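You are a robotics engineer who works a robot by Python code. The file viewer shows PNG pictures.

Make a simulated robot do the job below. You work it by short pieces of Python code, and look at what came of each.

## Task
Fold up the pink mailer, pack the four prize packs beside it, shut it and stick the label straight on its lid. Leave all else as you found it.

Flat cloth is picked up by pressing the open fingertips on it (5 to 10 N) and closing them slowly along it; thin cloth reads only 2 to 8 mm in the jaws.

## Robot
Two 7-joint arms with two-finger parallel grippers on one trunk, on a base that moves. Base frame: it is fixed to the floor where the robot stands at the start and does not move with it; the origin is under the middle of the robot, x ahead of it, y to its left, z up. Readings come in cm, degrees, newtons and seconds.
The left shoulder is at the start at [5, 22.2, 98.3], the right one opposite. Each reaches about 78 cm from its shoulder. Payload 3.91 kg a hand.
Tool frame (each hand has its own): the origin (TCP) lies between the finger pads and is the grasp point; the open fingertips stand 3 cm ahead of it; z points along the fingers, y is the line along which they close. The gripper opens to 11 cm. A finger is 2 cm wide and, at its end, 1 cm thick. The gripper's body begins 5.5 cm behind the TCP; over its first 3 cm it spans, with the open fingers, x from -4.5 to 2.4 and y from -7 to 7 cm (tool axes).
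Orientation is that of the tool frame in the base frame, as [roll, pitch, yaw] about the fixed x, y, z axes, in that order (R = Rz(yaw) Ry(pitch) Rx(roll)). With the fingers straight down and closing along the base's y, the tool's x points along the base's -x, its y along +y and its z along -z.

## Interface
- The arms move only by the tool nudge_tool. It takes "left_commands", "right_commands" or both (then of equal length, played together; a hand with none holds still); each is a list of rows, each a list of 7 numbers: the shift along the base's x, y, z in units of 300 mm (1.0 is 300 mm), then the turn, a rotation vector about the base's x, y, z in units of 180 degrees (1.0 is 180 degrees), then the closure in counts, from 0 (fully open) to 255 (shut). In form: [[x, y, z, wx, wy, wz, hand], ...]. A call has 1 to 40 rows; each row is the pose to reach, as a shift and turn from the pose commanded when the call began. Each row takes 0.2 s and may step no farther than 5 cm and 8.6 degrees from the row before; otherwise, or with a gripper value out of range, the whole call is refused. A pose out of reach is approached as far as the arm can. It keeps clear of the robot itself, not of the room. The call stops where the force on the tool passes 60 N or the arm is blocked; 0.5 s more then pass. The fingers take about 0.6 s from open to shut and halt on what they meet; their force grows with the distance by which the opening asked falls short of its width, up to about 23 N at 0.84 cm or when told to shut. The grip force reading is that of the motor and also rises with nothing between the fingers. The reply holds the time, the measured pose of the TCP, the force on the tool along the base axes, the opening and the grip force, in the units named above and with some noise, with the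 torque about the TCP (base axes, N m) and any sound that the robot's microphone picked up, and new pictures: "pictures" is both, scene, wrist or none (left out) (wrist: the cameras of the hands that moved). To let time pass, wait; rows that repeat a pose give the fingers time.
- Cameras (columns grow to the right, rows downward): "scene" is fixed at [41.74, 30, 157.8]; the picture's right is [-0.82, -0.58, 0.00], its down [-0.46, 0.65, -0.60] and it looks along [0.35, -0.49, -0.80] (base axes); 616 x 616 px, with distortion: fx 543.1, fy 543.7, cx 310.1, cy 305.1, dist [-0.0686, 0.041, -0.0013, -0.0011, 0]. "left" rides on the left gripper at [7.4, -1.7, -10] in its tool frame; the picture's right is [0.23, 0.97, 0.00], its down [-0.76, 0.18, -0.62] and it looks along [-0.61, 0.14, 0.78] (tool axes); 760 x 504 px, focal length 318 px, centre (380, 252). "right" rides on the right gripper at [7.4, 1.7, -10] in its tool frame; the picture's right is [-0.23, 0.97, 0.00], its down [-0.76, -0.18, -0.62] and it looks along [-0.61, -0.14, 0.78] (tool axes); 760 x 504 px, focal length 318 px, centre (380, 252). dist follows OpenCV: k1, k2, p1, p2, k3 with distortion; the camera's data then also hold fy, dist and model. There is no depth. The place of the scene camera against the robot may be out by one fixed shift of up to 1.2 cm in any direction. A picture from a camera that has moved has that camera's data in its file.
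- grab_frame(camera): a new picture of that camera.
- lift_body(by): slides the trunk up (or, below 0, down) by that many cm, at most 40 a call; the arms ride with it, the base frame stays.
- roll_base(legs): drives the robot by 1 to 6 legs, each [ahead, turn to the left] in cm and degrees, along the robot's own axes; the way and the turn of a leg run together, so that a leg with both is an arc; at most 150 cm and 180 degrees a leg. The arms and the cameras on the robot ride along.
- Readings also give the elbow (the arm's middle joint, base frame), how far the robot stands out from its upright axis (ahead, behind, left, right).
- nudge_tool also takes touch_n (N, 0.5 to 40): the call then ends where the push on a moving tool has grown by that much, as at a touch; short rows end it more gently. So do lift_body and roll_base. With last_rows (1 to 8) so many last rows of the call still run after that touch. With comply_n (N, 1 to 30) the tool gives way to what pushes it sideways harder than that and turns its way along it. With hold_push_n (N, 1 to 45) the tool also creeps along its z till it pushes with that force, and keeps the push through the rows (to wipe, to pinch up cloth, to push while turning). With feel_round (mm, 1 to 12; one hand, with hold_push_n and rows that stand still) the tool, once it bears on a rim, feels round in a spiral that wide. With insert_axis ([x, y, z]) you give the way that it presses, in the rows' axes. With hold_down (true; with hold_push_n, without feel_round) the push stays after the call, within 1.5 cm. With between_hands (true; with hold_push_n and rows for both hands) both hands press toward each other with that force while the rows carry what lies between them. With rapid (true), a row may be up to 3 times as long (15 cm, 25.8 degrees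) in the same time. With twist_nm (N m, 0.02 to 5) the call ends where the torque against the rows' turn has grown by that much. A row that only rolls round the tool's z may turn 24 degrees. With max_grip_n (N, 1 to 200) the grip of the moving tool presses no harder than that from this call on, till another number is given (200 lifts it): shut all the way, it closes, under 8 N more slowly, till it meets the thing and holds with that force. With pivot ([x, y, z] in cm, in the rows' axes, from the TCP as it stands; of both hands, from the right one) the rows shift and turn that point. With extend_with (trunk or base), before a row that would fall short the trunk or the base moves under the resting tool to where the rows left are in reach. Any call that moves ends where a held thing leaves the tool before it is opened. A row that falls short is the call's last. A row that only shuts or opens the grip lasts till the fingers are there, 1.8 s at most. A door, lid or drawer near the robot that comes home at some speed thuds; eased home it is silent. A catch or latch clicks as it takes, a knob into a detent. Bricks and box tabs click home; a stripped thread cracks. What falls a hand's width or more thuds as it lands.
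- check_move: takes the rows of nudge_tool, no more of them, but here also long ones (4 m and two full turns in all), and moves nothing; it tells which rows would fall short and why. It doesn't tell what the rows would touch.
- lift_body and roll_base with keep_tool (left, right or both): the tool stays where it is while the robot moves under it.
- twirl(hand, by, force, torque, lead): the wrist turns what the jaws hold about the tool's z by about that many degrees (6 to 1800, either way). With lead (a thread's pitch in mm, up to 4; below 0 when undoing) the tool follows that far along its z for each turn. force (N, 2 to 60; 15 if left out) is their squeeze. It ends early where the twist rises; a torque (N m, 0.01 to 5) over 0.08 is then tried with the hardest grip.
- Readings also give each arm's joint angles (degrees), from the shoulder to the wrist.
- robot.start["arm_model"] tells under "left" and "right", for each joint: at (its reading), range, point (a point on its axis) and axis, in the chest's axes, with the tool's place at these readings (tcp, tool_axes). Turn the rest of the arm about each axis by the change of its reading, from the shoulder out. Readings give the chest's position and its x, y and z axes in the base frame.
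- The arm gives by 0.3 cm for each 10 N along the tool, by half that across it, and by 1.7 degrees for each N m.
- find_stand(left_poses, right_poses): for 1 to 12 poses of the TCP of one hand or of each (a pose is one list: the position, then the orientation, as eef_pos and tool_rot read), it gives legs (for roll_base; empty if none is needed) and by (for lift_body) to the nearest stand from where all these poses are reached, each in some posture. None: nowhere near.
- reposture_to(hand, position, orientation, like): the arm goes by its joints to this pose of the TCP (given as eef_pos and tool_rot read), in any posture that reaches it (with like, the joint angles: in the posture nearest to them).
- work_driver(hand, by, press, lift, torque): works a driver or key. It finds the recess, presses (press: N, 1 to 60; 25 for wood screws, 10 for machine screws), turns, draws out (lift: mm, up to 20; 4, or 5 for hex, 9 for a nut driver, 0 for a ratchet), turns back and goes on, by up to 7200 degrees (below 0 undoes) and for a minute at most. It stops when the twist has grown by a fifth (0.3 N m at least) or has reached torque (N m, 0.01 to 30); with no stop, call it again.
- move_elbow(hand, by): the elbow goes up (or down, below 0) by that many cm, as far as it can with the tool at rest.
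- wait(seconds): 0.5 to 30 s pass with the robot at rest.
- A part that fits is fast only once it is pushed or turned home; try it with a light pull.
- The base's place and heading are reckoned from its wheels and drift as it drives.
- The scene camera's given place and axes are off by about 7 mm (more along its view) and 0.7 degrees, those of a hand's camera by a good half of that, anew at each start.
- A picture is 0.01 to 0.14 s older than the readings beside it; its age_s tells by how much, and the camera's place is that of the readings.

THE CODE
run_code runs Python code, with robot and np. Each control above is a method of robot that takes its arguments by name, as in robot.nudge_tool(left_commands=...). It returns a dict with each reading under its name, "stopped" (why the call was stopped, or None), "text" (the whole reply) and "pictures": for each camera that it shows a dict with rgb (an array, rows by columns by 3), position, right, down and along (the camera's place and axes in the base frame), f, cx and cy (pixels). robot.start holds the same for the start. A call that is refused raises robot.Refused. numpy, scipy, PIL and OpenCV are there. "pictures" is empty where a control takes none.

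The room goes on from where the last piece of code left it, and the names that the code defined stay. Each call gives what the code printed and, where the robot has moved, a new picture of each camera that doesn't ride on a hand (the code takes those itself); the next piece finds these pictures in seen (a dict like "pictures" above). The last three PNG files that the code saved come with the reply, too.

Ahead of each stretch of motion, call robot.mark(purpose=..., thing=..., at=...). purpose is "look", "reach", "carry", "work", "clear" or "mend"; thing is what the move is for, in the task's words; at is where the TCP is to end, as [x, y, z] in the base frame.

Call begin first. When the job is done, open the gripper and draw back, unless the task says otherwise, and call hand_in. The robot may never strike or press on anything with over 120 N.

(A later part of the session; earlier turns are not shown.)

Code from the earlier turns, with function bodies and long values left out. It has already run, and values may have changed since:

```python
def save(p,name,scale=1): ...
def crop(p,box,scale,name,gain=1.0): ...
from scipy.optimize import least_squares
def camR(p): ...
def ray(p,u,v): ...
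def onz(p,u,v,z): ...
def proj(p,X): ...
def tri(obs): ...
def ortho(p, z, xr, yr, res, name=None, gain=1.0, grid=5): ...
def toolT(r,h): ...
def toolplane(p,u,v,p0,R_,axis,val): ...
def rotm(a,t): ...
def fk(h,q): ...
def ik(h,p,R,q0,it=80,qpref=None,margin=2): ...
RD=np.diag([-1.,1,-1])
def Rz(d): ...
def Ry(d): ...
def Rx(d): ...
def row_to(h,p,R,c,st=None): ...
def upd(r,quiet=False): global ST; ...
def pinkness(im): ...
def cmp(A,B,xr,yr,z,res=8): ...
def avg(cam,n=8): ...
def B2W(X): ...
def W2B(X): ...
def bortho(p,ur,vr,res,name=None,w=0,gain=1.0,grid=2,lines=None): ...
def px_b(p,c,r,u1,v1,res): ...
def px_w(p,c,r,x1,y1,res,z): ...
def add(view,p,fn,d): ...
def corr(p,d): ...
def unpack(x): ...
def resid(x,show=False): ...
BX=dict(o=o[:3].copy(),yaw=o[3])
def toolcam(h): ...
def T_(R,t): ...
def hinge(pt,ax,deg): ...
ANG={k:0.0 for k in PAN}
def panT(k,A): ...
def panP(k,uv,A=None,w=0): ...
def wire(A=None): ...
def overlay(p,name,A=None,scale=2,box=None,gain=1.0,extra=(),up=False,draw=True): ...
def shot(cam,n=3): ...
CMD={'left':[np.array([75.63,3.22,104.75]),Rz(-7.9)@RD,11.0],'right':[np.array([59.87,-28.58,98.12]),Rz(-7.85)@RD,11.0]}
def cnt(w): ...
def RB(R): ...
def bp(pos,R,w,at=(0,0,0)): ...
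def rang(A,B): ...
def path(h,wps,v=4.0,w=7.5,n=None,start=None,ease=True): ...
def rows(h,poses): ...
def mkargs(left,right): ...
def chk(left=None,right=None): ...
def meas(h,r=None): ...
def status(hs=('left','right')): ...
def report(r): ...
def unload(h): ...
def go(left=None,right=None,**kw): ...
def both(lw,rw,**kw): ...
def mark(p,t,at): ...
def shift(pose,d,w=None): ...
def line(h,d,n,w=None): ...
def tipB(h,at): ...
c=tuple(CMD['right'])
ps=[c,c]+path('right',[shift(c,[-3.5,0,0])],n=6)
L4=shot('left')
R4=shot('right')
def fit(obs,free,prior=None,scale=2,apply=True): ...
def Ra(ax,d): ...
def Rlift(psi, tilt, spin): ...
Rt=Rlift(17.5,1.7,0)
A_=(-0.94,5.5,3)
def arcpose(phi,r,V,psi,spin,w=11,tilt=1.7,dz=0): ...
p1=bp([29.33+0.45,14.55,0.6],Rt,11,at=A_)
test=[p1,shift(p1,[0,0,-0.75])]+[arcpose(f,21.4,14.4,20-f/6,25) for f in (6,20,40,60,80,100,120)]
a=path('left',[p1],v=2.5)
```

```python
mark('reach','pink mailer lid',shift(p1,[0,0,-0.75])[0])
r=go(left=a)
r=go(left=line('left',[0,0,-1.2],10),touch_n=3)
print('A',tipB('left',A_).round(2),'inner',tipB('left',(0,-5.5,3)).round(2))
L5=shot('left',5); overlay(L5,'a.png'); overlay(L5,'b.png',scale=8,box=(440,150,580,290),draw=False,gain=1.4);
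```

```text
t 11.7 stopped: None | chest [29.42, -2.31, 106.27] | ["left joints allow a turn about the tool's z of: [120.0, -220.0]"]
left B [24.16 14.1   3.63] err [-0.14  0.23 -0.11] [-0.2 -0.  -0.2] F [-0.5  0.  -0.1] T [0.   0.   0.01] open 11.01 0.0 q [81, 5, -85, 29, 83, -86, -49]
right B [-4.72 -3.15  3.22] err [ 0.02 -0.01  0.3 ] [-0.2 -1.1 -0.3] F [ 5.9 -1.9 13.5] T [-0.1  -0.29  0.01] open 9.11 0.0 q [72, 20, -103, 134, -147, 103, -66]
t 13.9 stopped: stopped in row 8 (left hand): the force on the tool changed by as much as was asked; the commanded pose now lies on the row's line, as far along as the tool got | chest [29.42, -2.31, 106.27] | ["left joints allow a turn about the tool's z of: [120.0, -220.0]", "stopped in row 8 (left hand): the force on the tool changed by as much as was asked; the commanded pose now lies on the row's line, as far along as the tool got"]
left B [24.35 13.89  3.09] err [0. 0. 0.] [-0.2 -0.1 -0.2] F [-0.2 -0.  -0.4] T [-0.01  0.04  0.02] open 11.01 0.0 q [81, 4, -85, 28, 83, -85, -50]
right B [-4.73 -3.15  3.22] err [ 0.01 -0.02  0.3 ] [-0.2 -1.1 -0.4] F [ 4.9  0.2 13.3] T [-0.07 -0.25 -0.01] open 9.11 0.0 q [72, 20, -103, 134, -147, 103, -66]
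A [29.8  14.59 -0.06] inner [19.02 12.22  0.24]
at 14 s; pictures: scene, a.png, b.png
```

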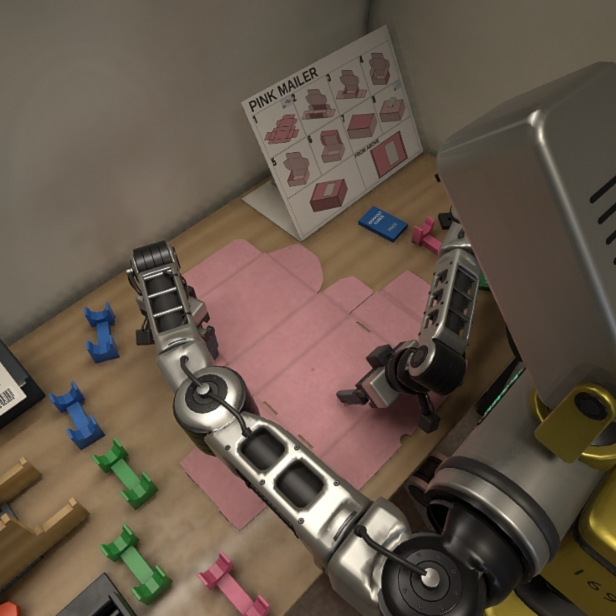

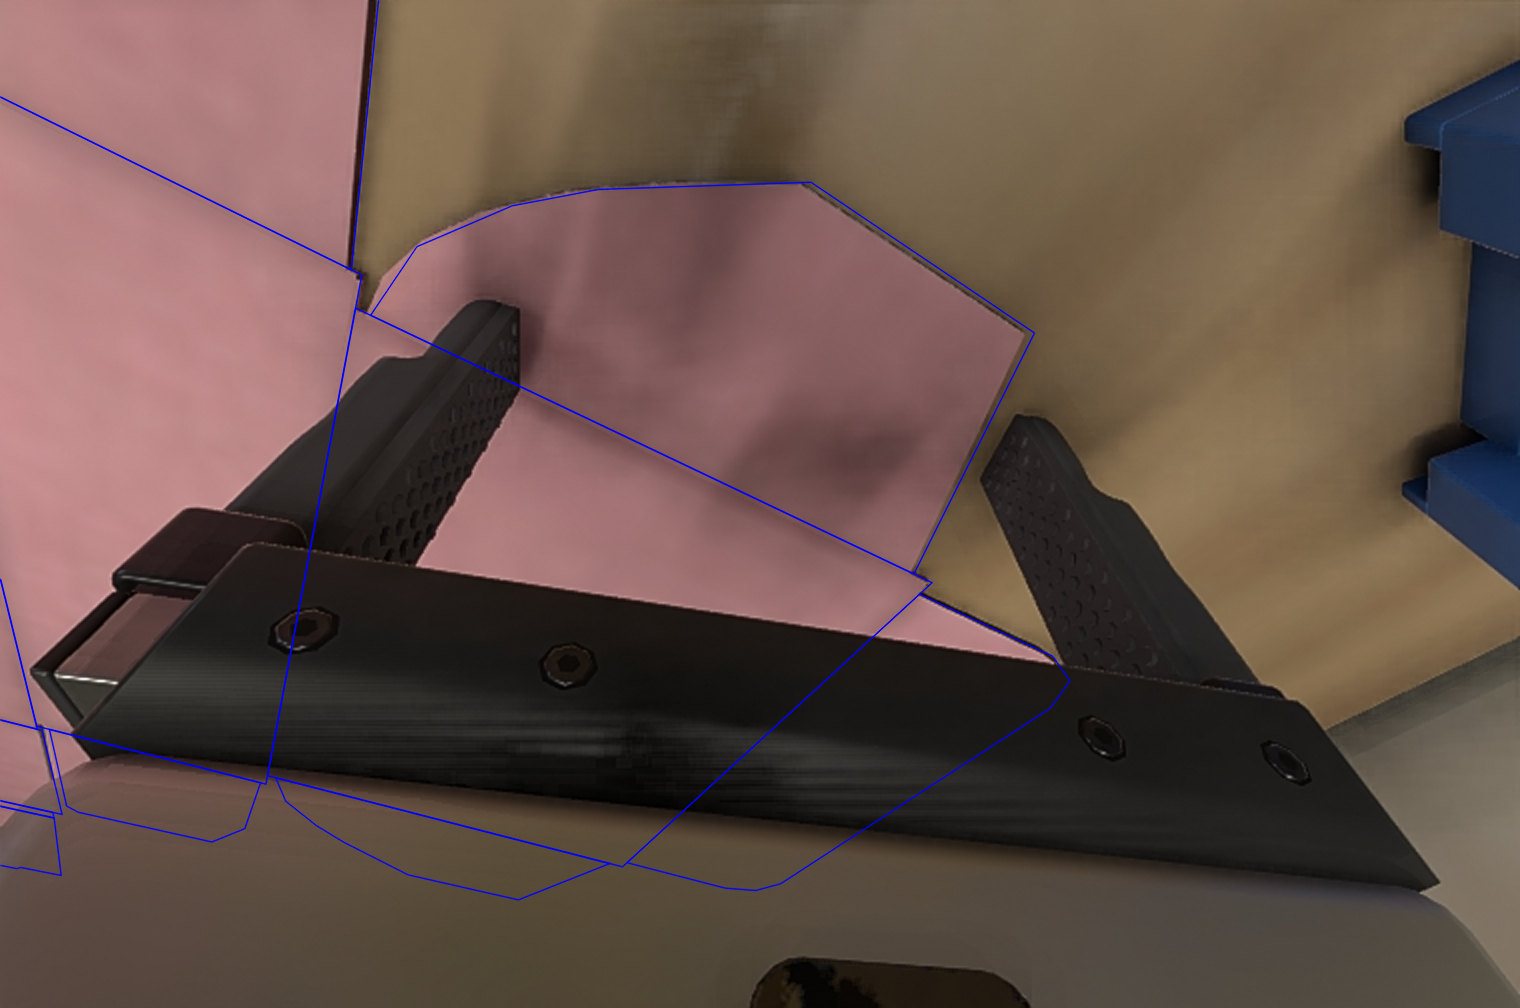

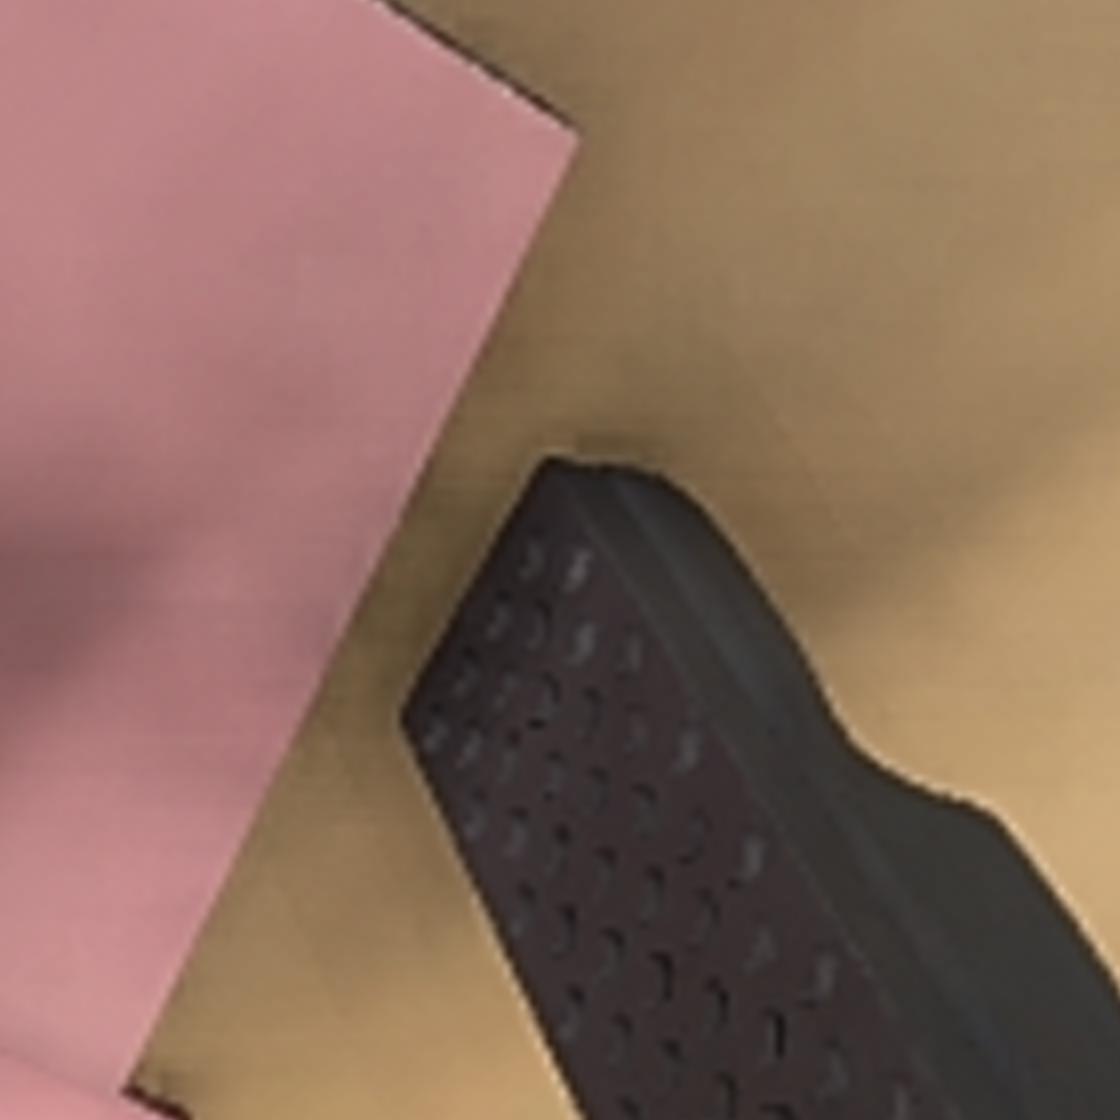

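```python
n_=np.array([np.cos(np.radians(18)),np.sin(np.radians(18)),0])
mark('work','pink mailer rear wall and lid',arcpose(60,21.4,14.4,14,25)[0])
c=tuple(CMD['left'])
ps=[c]+line('left',-0.9*n_,5)
r=go(left=ps+[ps[-1]]*3,hold_push_n=2.5,insert_axis=[0,0,-1])
print('A',tipB('left',A_).round(2),'inner',tipB('left',(0,-5.5,3)).round(2))
L5=shot('left',5); overlay(L5,'a.png'); overlay(L5,'b.png',scale=8,box=(440,150,580,290),draw=False,gain=1.4);
```

```text
t 15.8 stopped: None | chest [29.42, -2.31, 106.27] | ["left joints allow a turn about the tool's z of: [120.0, -220.0]"]
left B [23.58 13.67  3.11] err [0.06 0.03 0.05] [-0.1 -0.4  0. ] F [4.1 2.2 1.6] T [ 0.08 -0.14  0.01] open 11.01 0.1 q [80, 7, -85, 35, 82, -85, -46]
right B [-4.85 -3.17  3.21] err [-0.1  -0.03  0.29] [-0.  -0.8 -0.2] F [ 2.6 -2.2 13.8] T [-0.04 -0.21  0.04] open 9.12 0.0 q [71, 20, -103, 134, -147, 103, -66]
A [ 2.905e+01  1.440e+01 -1.000e-02] inner [18.28 11.98  0.24]
at 16 s; pictures: scene, a.png, b.png
```

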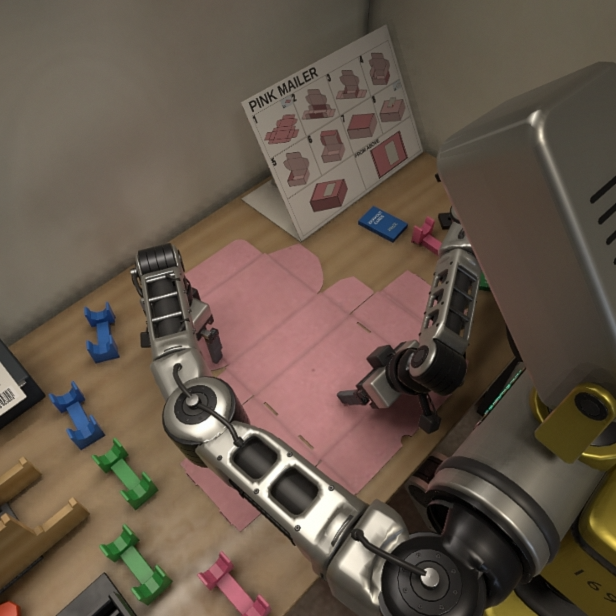

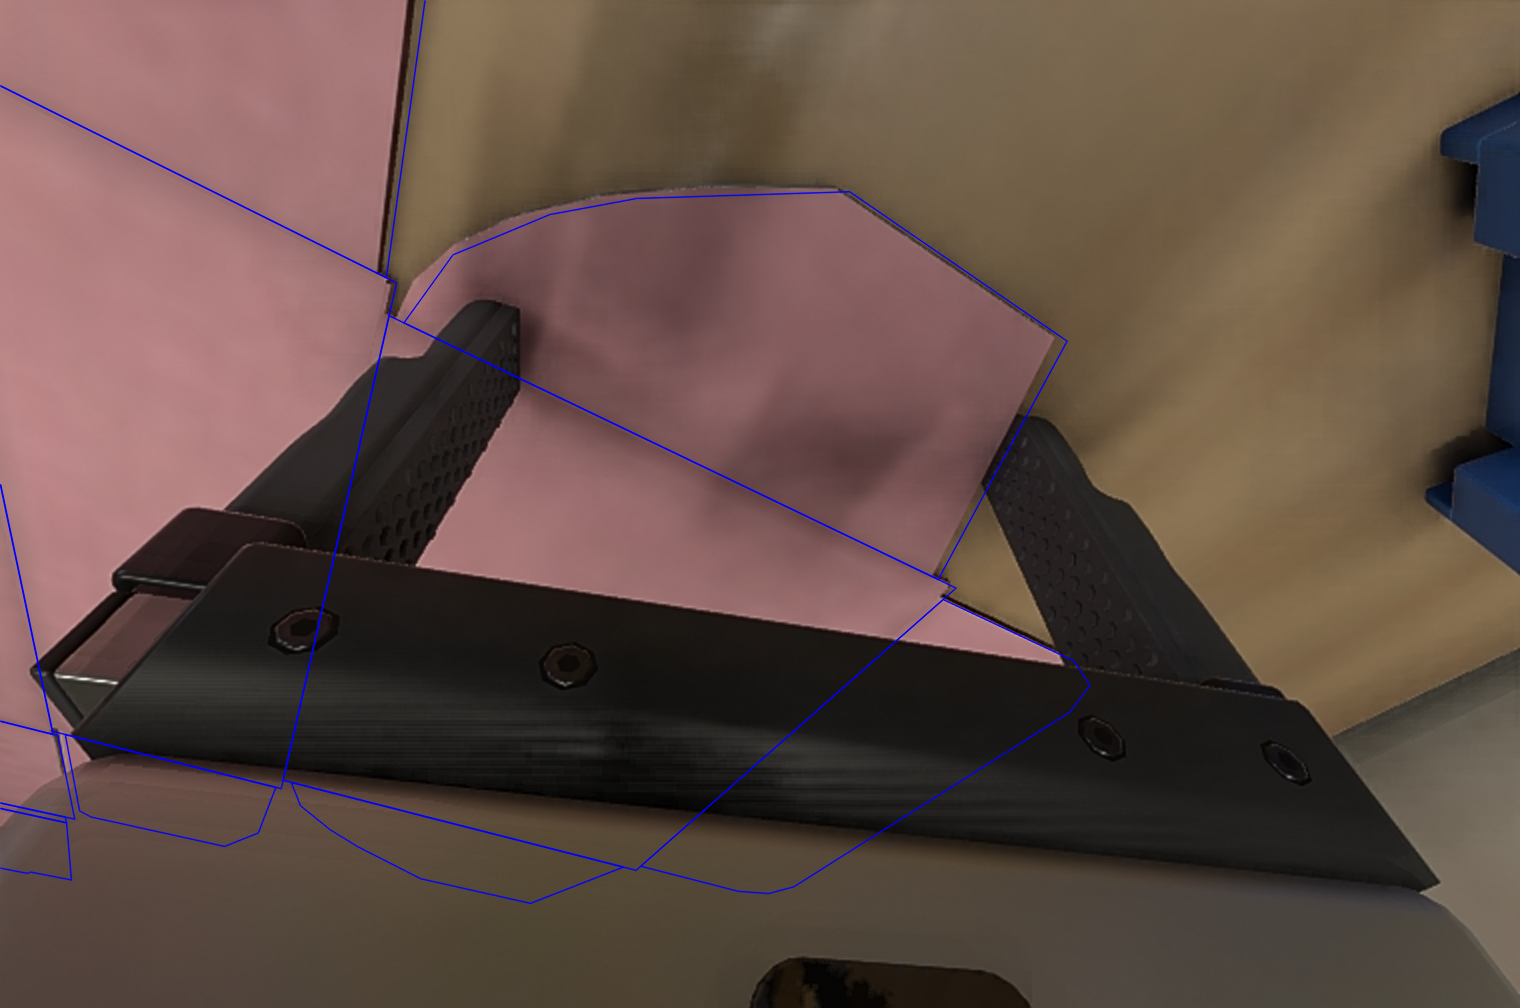

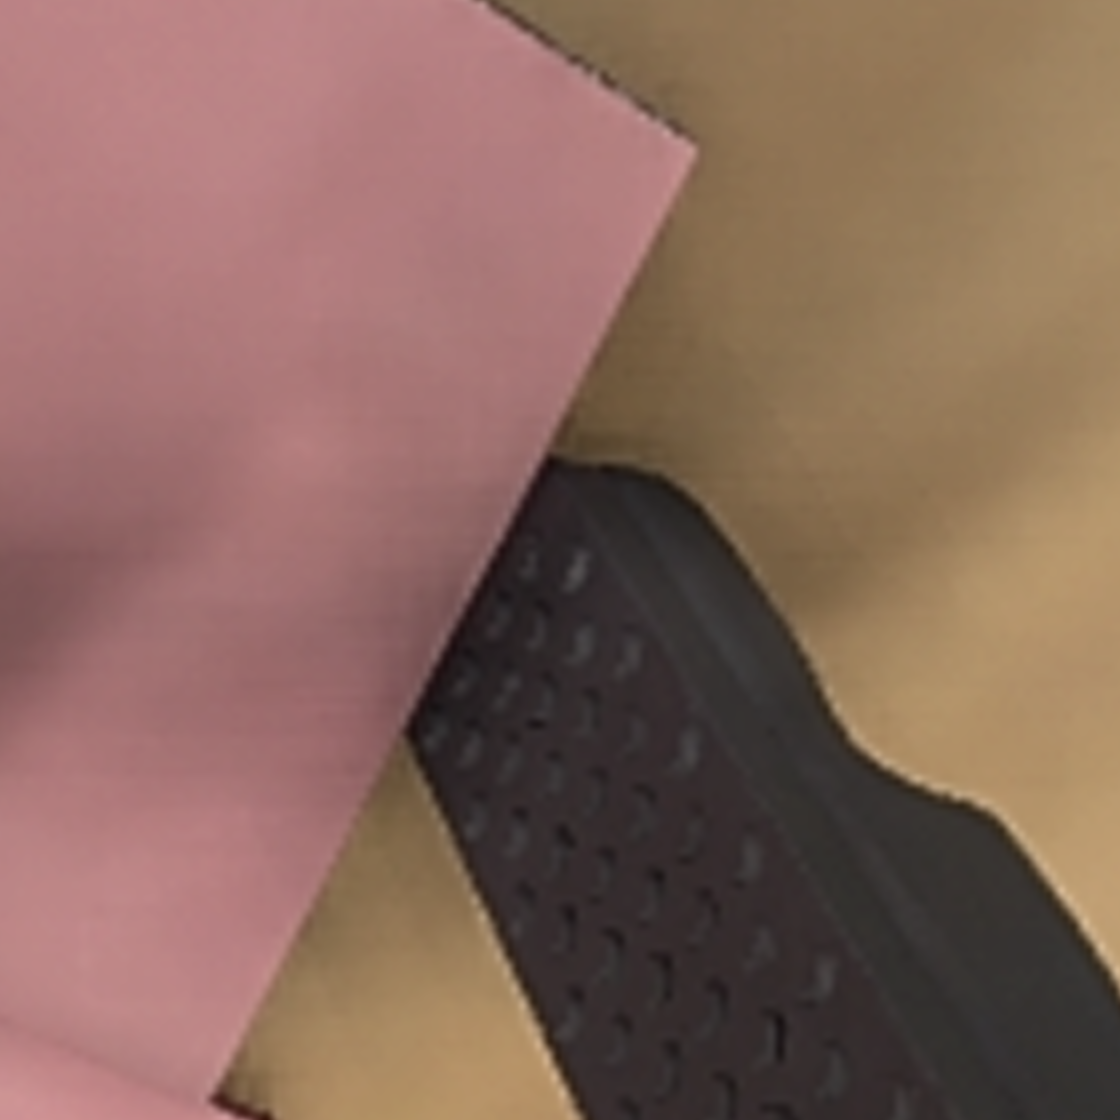

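```python
A0=W2B(CMD['left'][0]+CMD['left'][1]@np.array(A_)); print(A0)
HU=7.7; r0=A0[0]-HU
def arcp(phi,eps,psi,spin,w=11,tilt=1.7,dz=0,dV=0):
    r=r0-eps
    return bp([HU+r*np.cos(np.radians(phi)),A0[1]+dV,A0[2]+dz+r*np.sin(np.radians(phi))],Rlift(psi,tilt,spin),w,at=(-0.94,w/2,3))
ps=[arcp(f,e,p_,s) for f,e,p_,s in [(1,0.03,17.5,1.5),(2.3,0.06,17.5,5),(3.8,0.08,17.7,10),(5.5,0.1,18,15),(7.3,0.12,18.5,20),(9.2,0.13,19,23.5),(11,0.14,19.5,25)]]
r=go(left=ps)
print('A',tipB('left',A_).round(2))
ANG['rear']=11
L5=shot('left',3); overlay(L5,'a.png'); overlay(L5,'b.png',scale=8,box=(440,150,580,290),draw=False,gain=1.4); overlay(shot('right'),'c.png');
```

```text
[28.96266243 14.36615912 -0.10176888]
t 17.6 stopped: None | chest [29.42, -2.29, 106.27] | ["left joints allow a turn about the tool's z of: [130.0, -210.0]"]
left B [22.63 14.76  6.23] err [ 0.02  0.21 -0.18] [ 0.2 -0.1  0.3] F [ 4.7  1.9 -0.3] T [ 0.07 -0.09  0.09] open 11.01 0.0 q [74, 27, -72, 60, 90, -74, -42]
right B [-4.9  -3.28  3.26] err [-0.15 -0.14  0.34] [-0.1 -0.6  0.2] F [-0.4 -0.8 14.9] T [-0.06 -0.14  0.15] open 9.12 0.1 q [72, 20, -103, 134, -147, 103, -67]
A [28.46 14.62  3.75]
at 18 s; pictures: scene, a.png, b.png, c.png
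```

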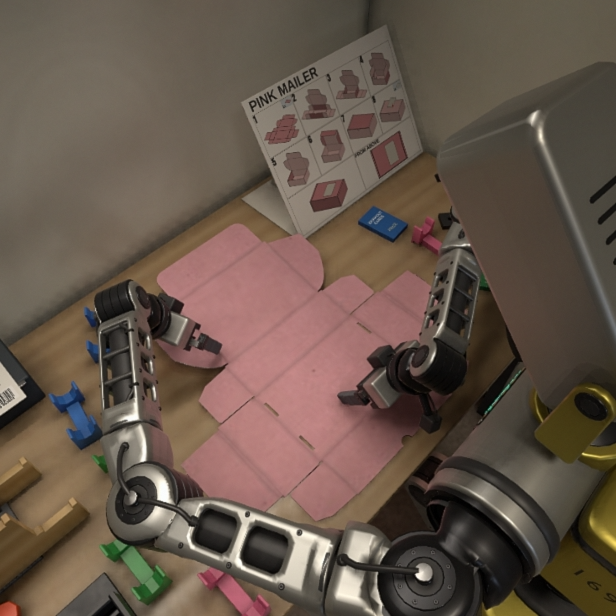

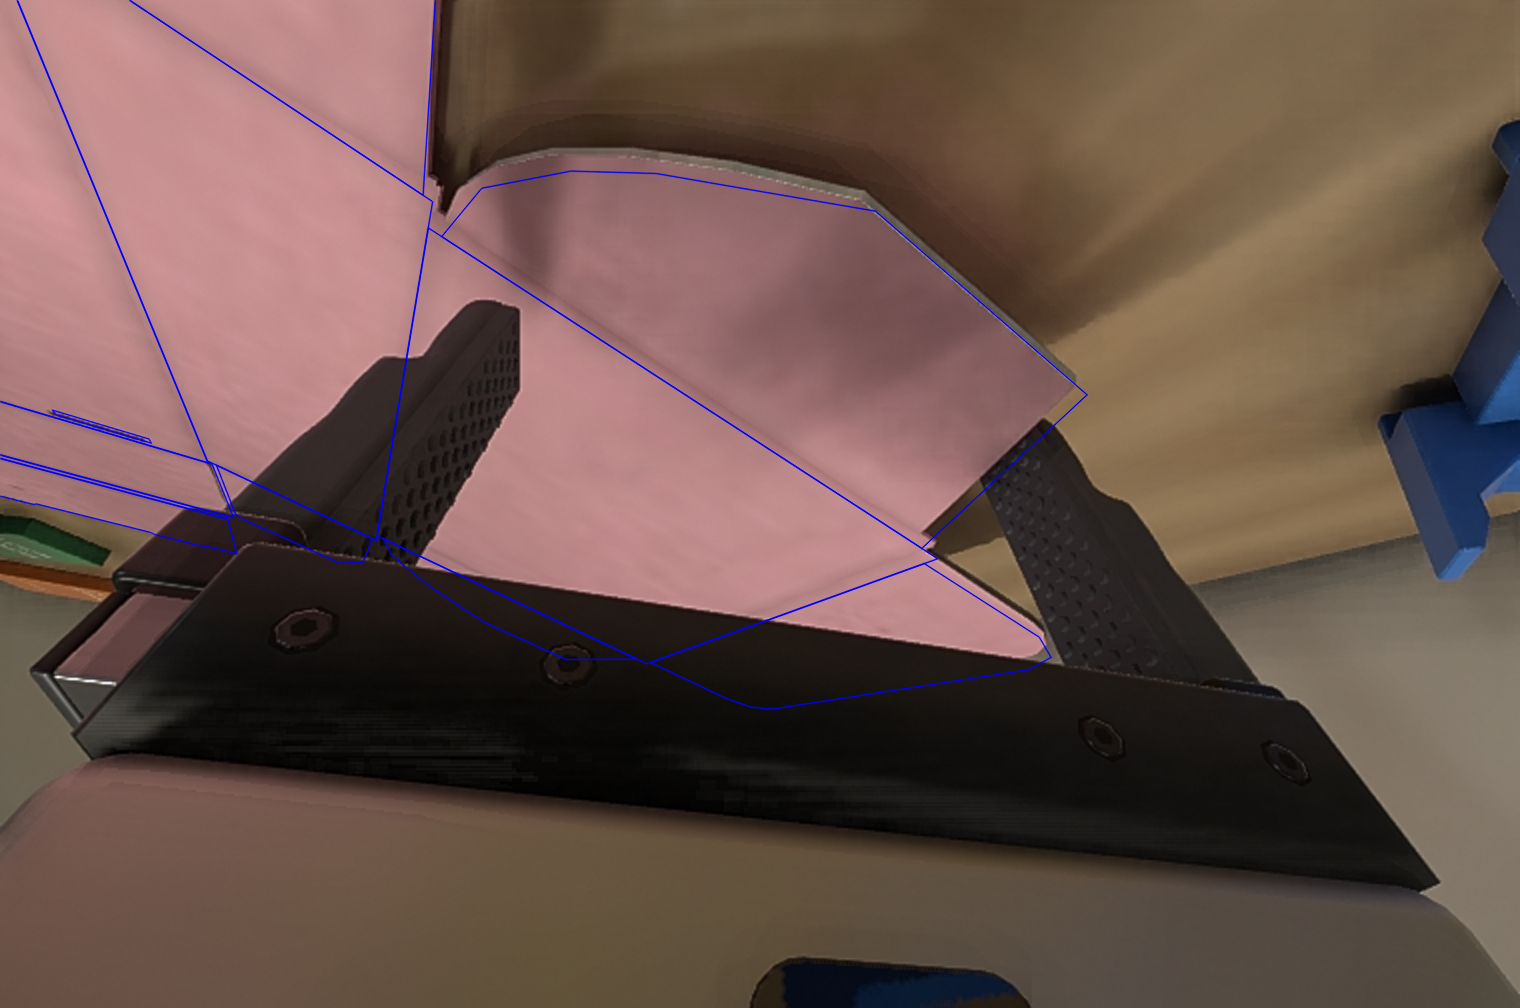

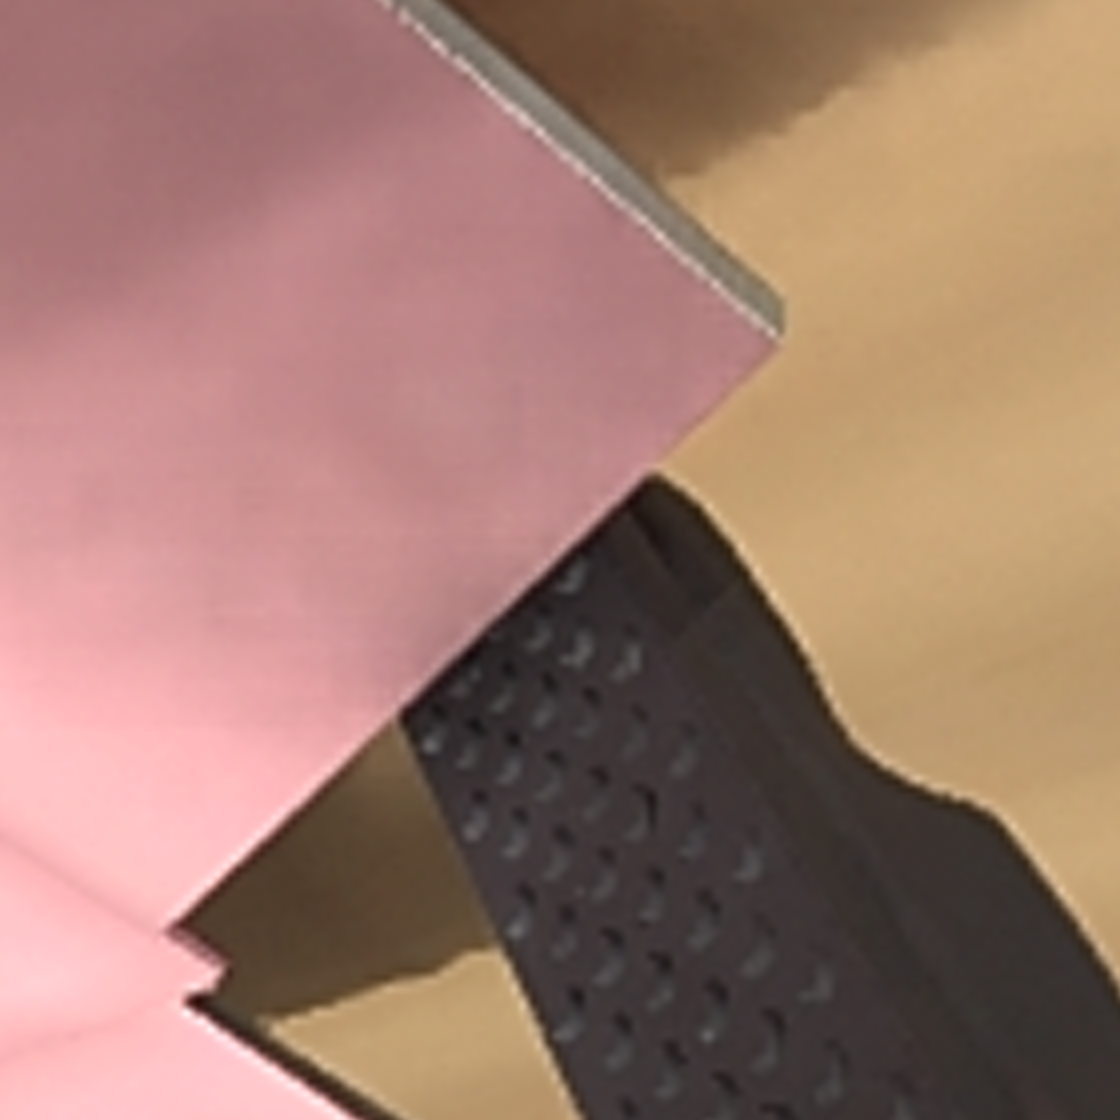

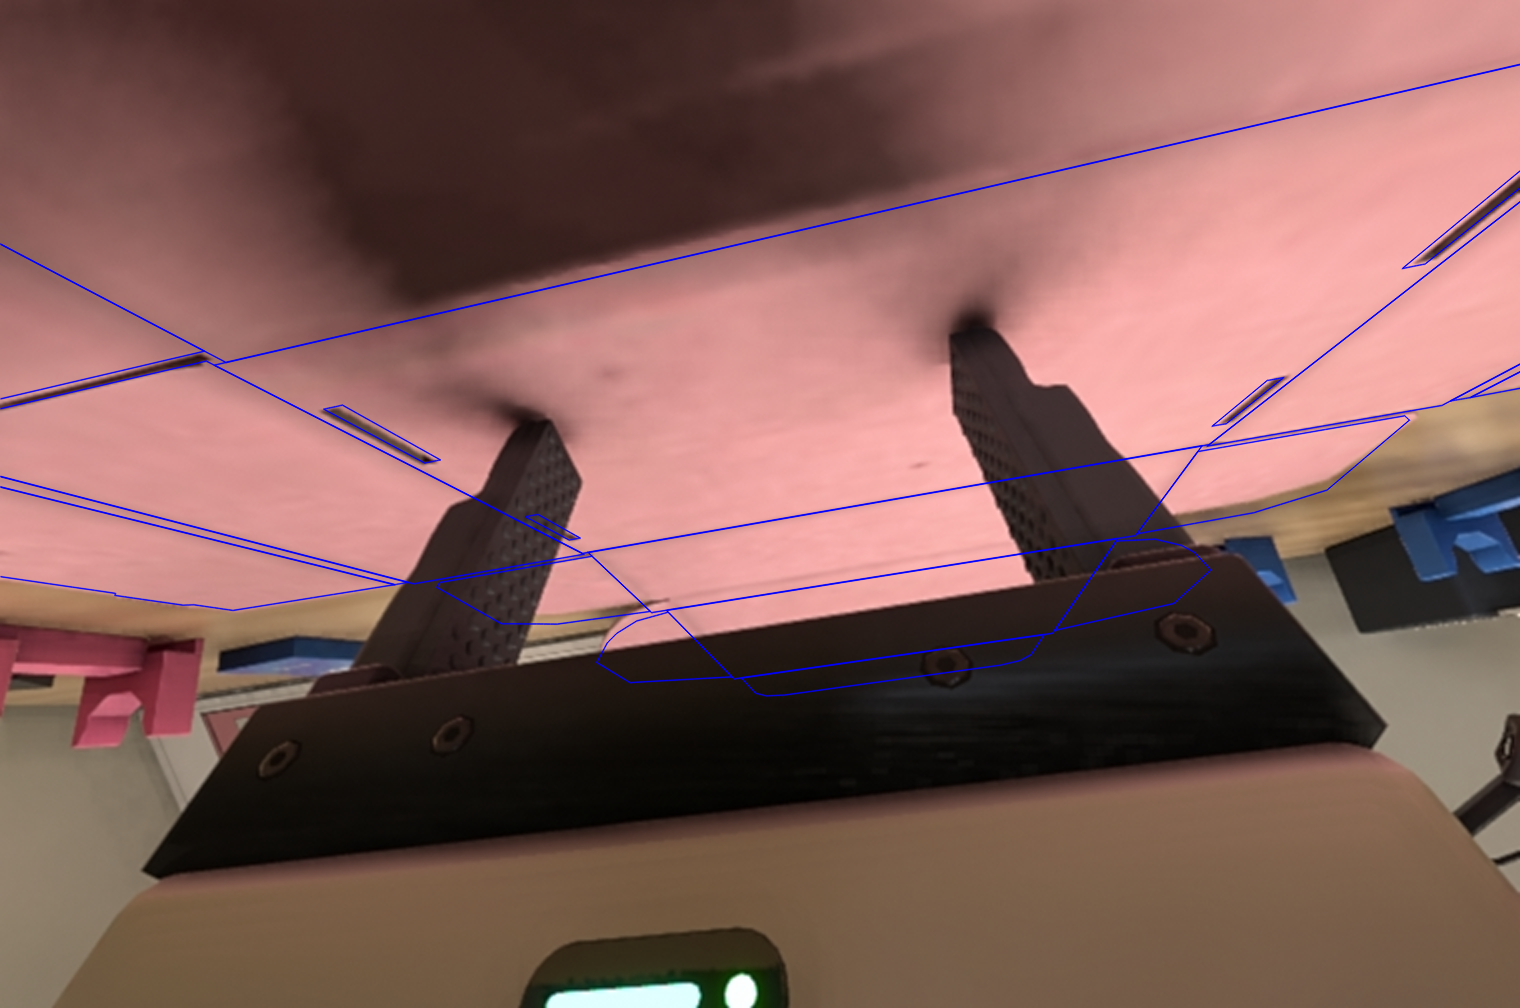

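```python
def psi_e(phi): return np.degrees(np.arctan(np.tan(np.radians(18.8))*np.cos(np.radians(phi))))
def rearp(phi,dz=None):
    if dz is None: dz=-np.interp(phi,[58,70,90],[0,0.4,1.6])
    return arcp(phi,np.interp(phi,[11,30],[0.14,0.12]),max(psi_e(phi),0)+np.interp(phi,[11,40,90],[1,2,0]),25,dz=dz)
ps=[rearp(f) for f in [14,19,26,34,42,50,58,66,74,82,90,96,100]]
if chk(ps):
    r=go(left=ps)
    ANG['rear']=100
    print('A',tipB('left',A_).round(2))
    L5=shot('left',3); overlay(L5,'a.png'); overlay(shot('scene'),'b.png',scale=3,box=(120,130,500,560)); overlay(shot('right'),'c.png');
```

```text
check: every row is in reach
t 20.5 stopped: None | chest [29.39, -2.3, 106.32] | ["left joints allow a turn about the tool's z of: [150.0, -200.0]"]
left B [-1.67 16.36 21.63] err [-0.13 -0.06  0.03] [-0.1 -0.1  0.1] F [0.3 0.  1.5] T [ 0.02 -0.07  0.07] open 11.01 0.0 q [82, 58, -62, 122, 110, -88, -25]
right B [-4.94 -3.28  3.27] err [-0.2  -0.15  0.35] [-0.1 -0.6  0.3] F [ 0.1  0.3 14.5] T [-0.06 -0.12  0.17] open 9.12 0.0 q [72, 20, -103, 134, -147, 103, -67]
A [ 3.77 14.24 19.17]
at 21 s; pictures: scene, a.png, b.png, c.png
```

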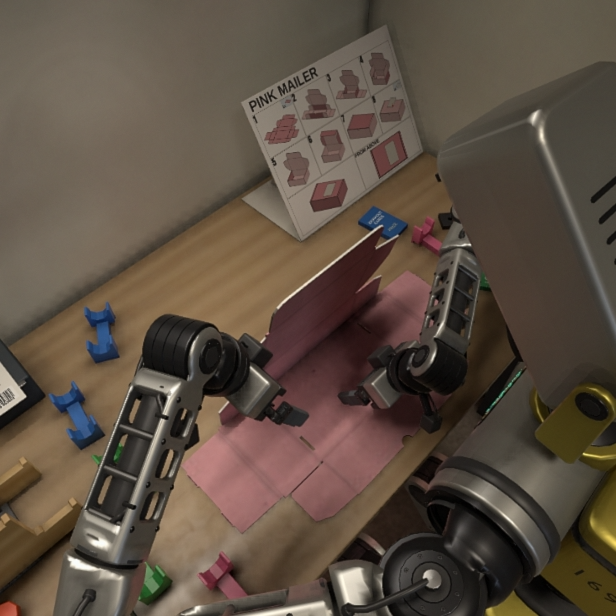

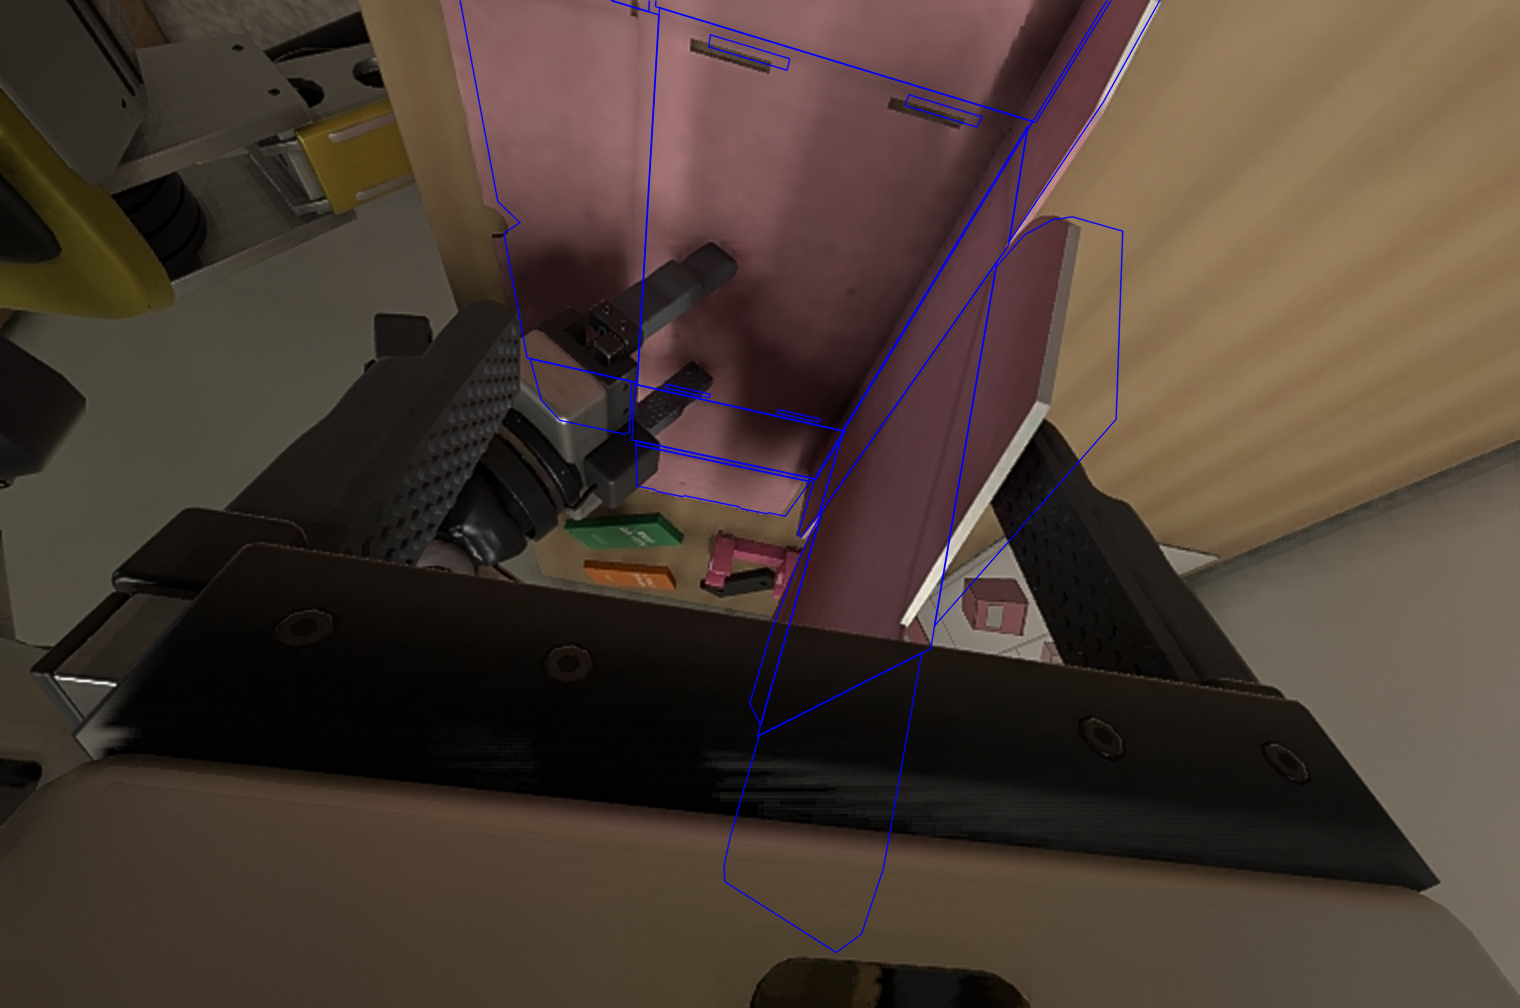

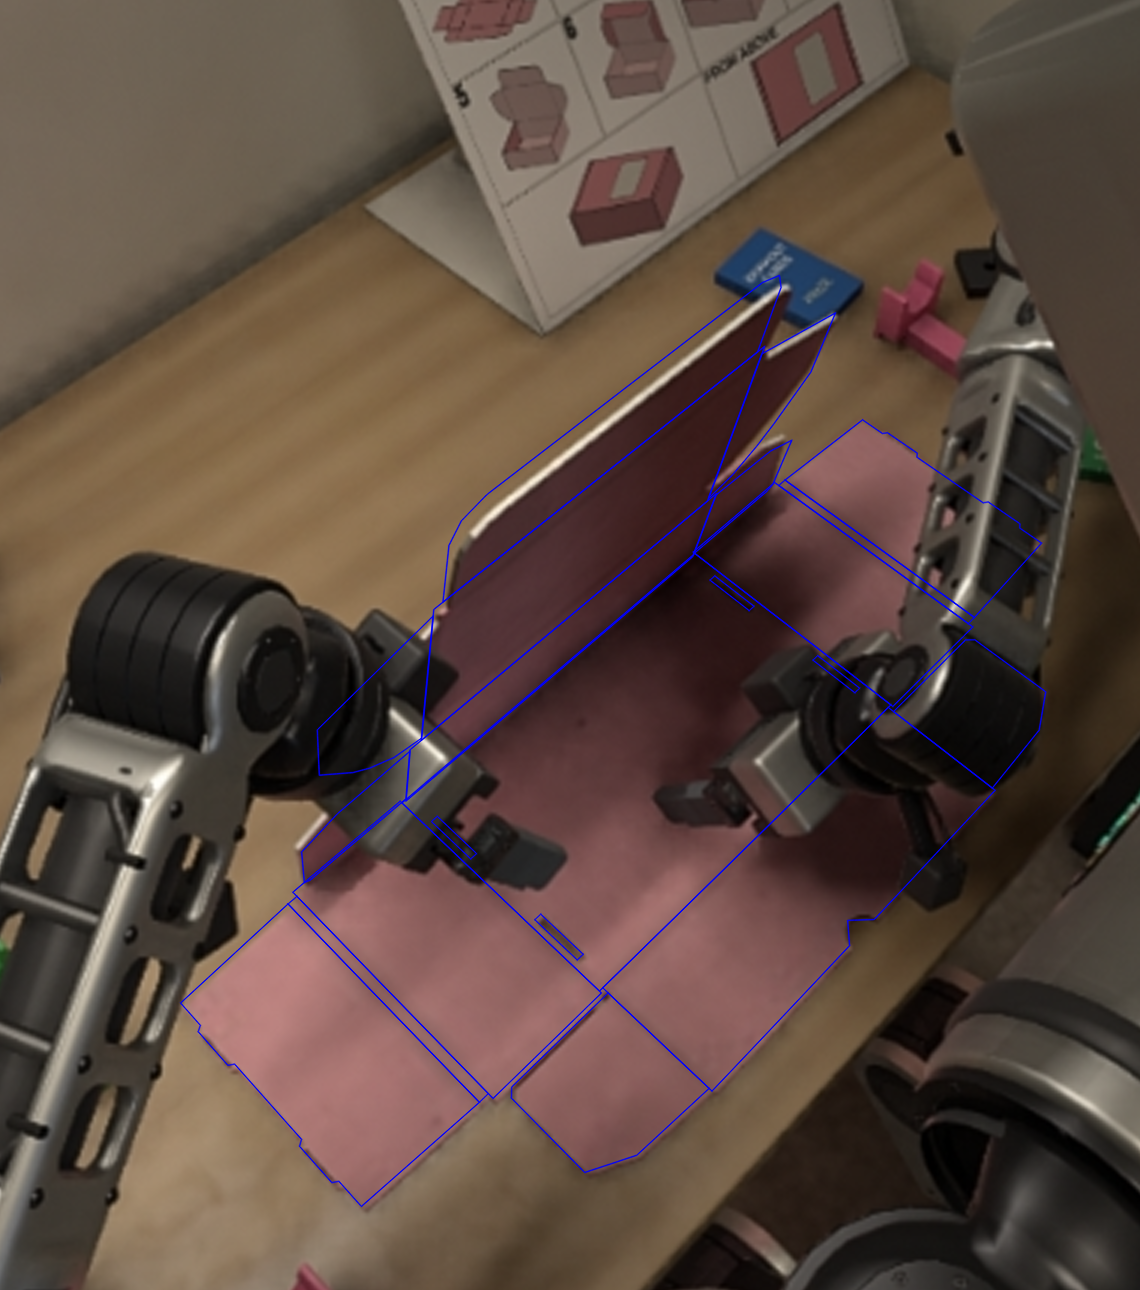

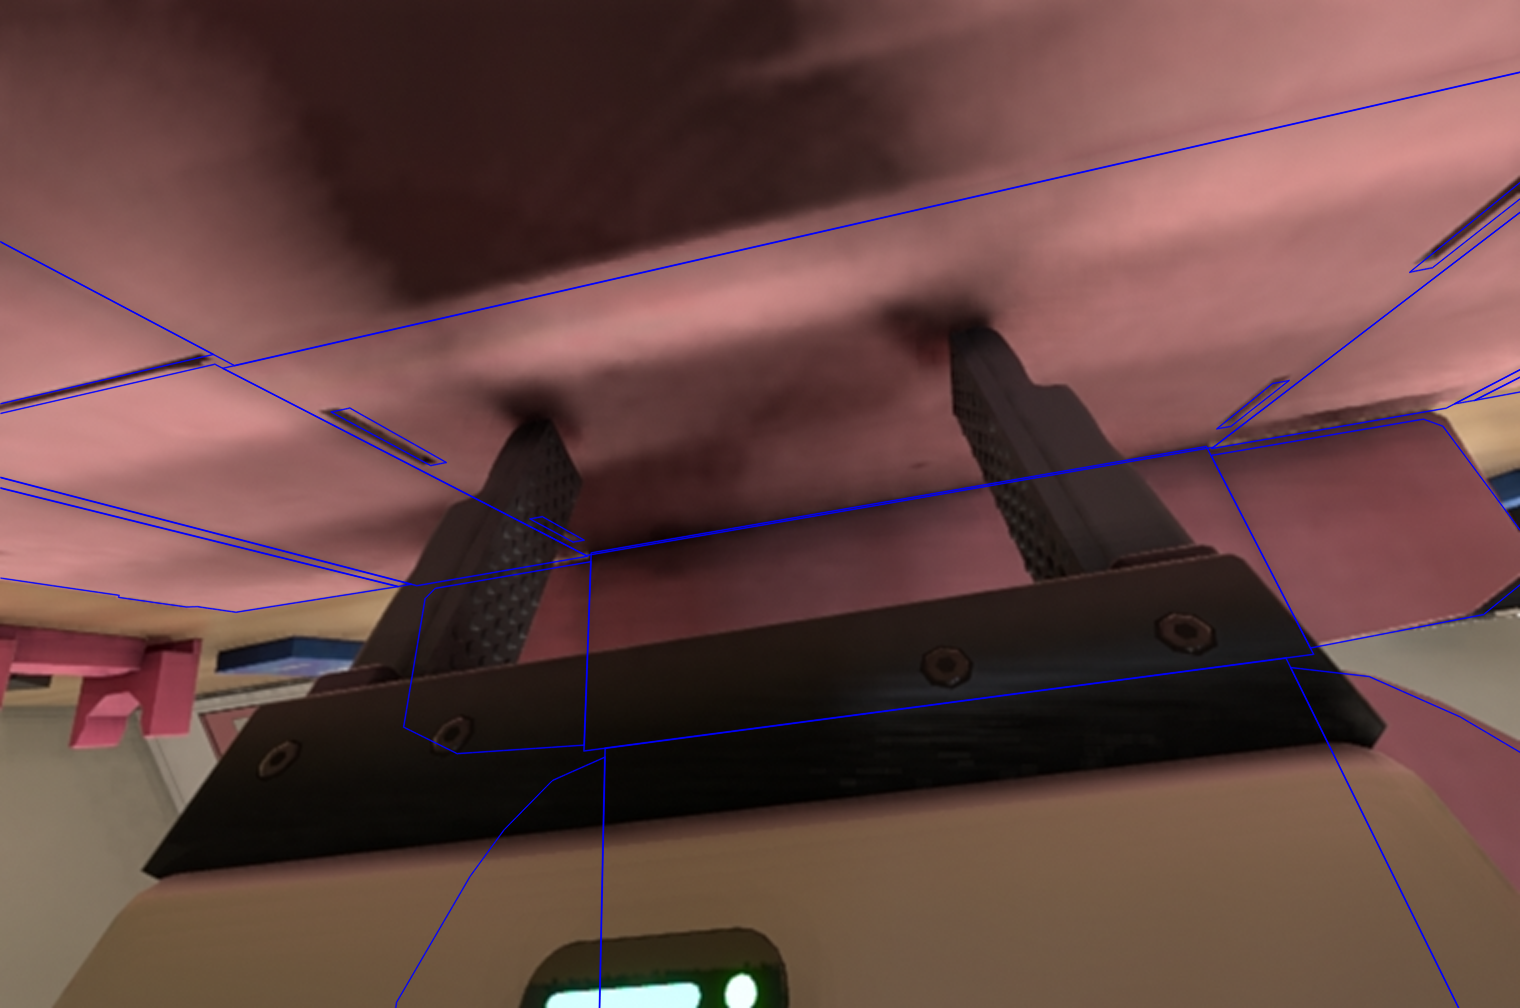

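```python
S5=shot('scene');R5=shot('right')
def sp(x,y,box=(120,130),s=3): return (x+box[0]*s,y+box[1]*s)
obs=[(L5,'base',(-4.17,11.7),(731,56)),(L5,'base',(4.17,11.7),(926,113)),(L5,'dustL',(28.07,18.08),(1039,401)),(L5,'dustL',(22.5,18.1),(1069,223)),(L5,'dustL',(30.4,11.25),(902,622)),
(R5,'base',(-8.0,-12.05),(208,358)),(S5,'dustR',(28.07,-18.08),sp(834,319),3),(S5,'erR',(13.9,-19.5),sp(785,440),3),(S5,'erL',(13.9,19.5),sp(302,851),3),(S5,'inL',(-7.3,28.41),sp(363,1208),3),(S5,'inL',(7.3,28.41),sp(181,1003),3),(S5,'inR',(7.3,-28.41),sp(863,421),3),(R5,'erL',(15.45,12.05),(1313,648))]
fit(obs,['u','v','yaw','rear','lid','dustL'])
r=robot.wait(seconds=1.0); report(r); status()
overlay(L5,'a.png');
```

```text
fit {'u': -0.26, 'v': -0.2, 'yaw': 0.52, 'rear': 98.96, 'lid': 3.31, 'dustL': 5.51} res [4.0, -0.4, 3.6, -0.8, 0.6, -0.8, -0.0, -1.9, 0.7, -1.7, -1.4, 0.9, 3.1, -1.0, 2.5, -0.6, 1.8, 0.9, 3.0, 0.6, 2.4, 1.5, 0.1, -0.9, -1.4, 0.2]
t 21.5 stopped: None | chest [29.39, -2.3, 106.32] | []
left B [-1.21 16.58 21.6 ] err [-0.08 -0.05  0.  ] [-0.1 -0.1  0.1] F [0.6 0.7 0.9] T [-0.03 -0.07 -0.01] open 11.01 0.2 q [82, 58, -62, 122, 110, -88, -25]
right B [-4.71 -3.04  3.27] err [-0.2  -0.15  0.35] [-0.1 -0.6  0.3] F [-0.5 -0.7 13.9] T [-0.08 -0.09  0.17] open 9.12 0.0 q [71, 20, -103, 134, -147, 103, -67]
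at 22 s; pictures: scene, a.png
```

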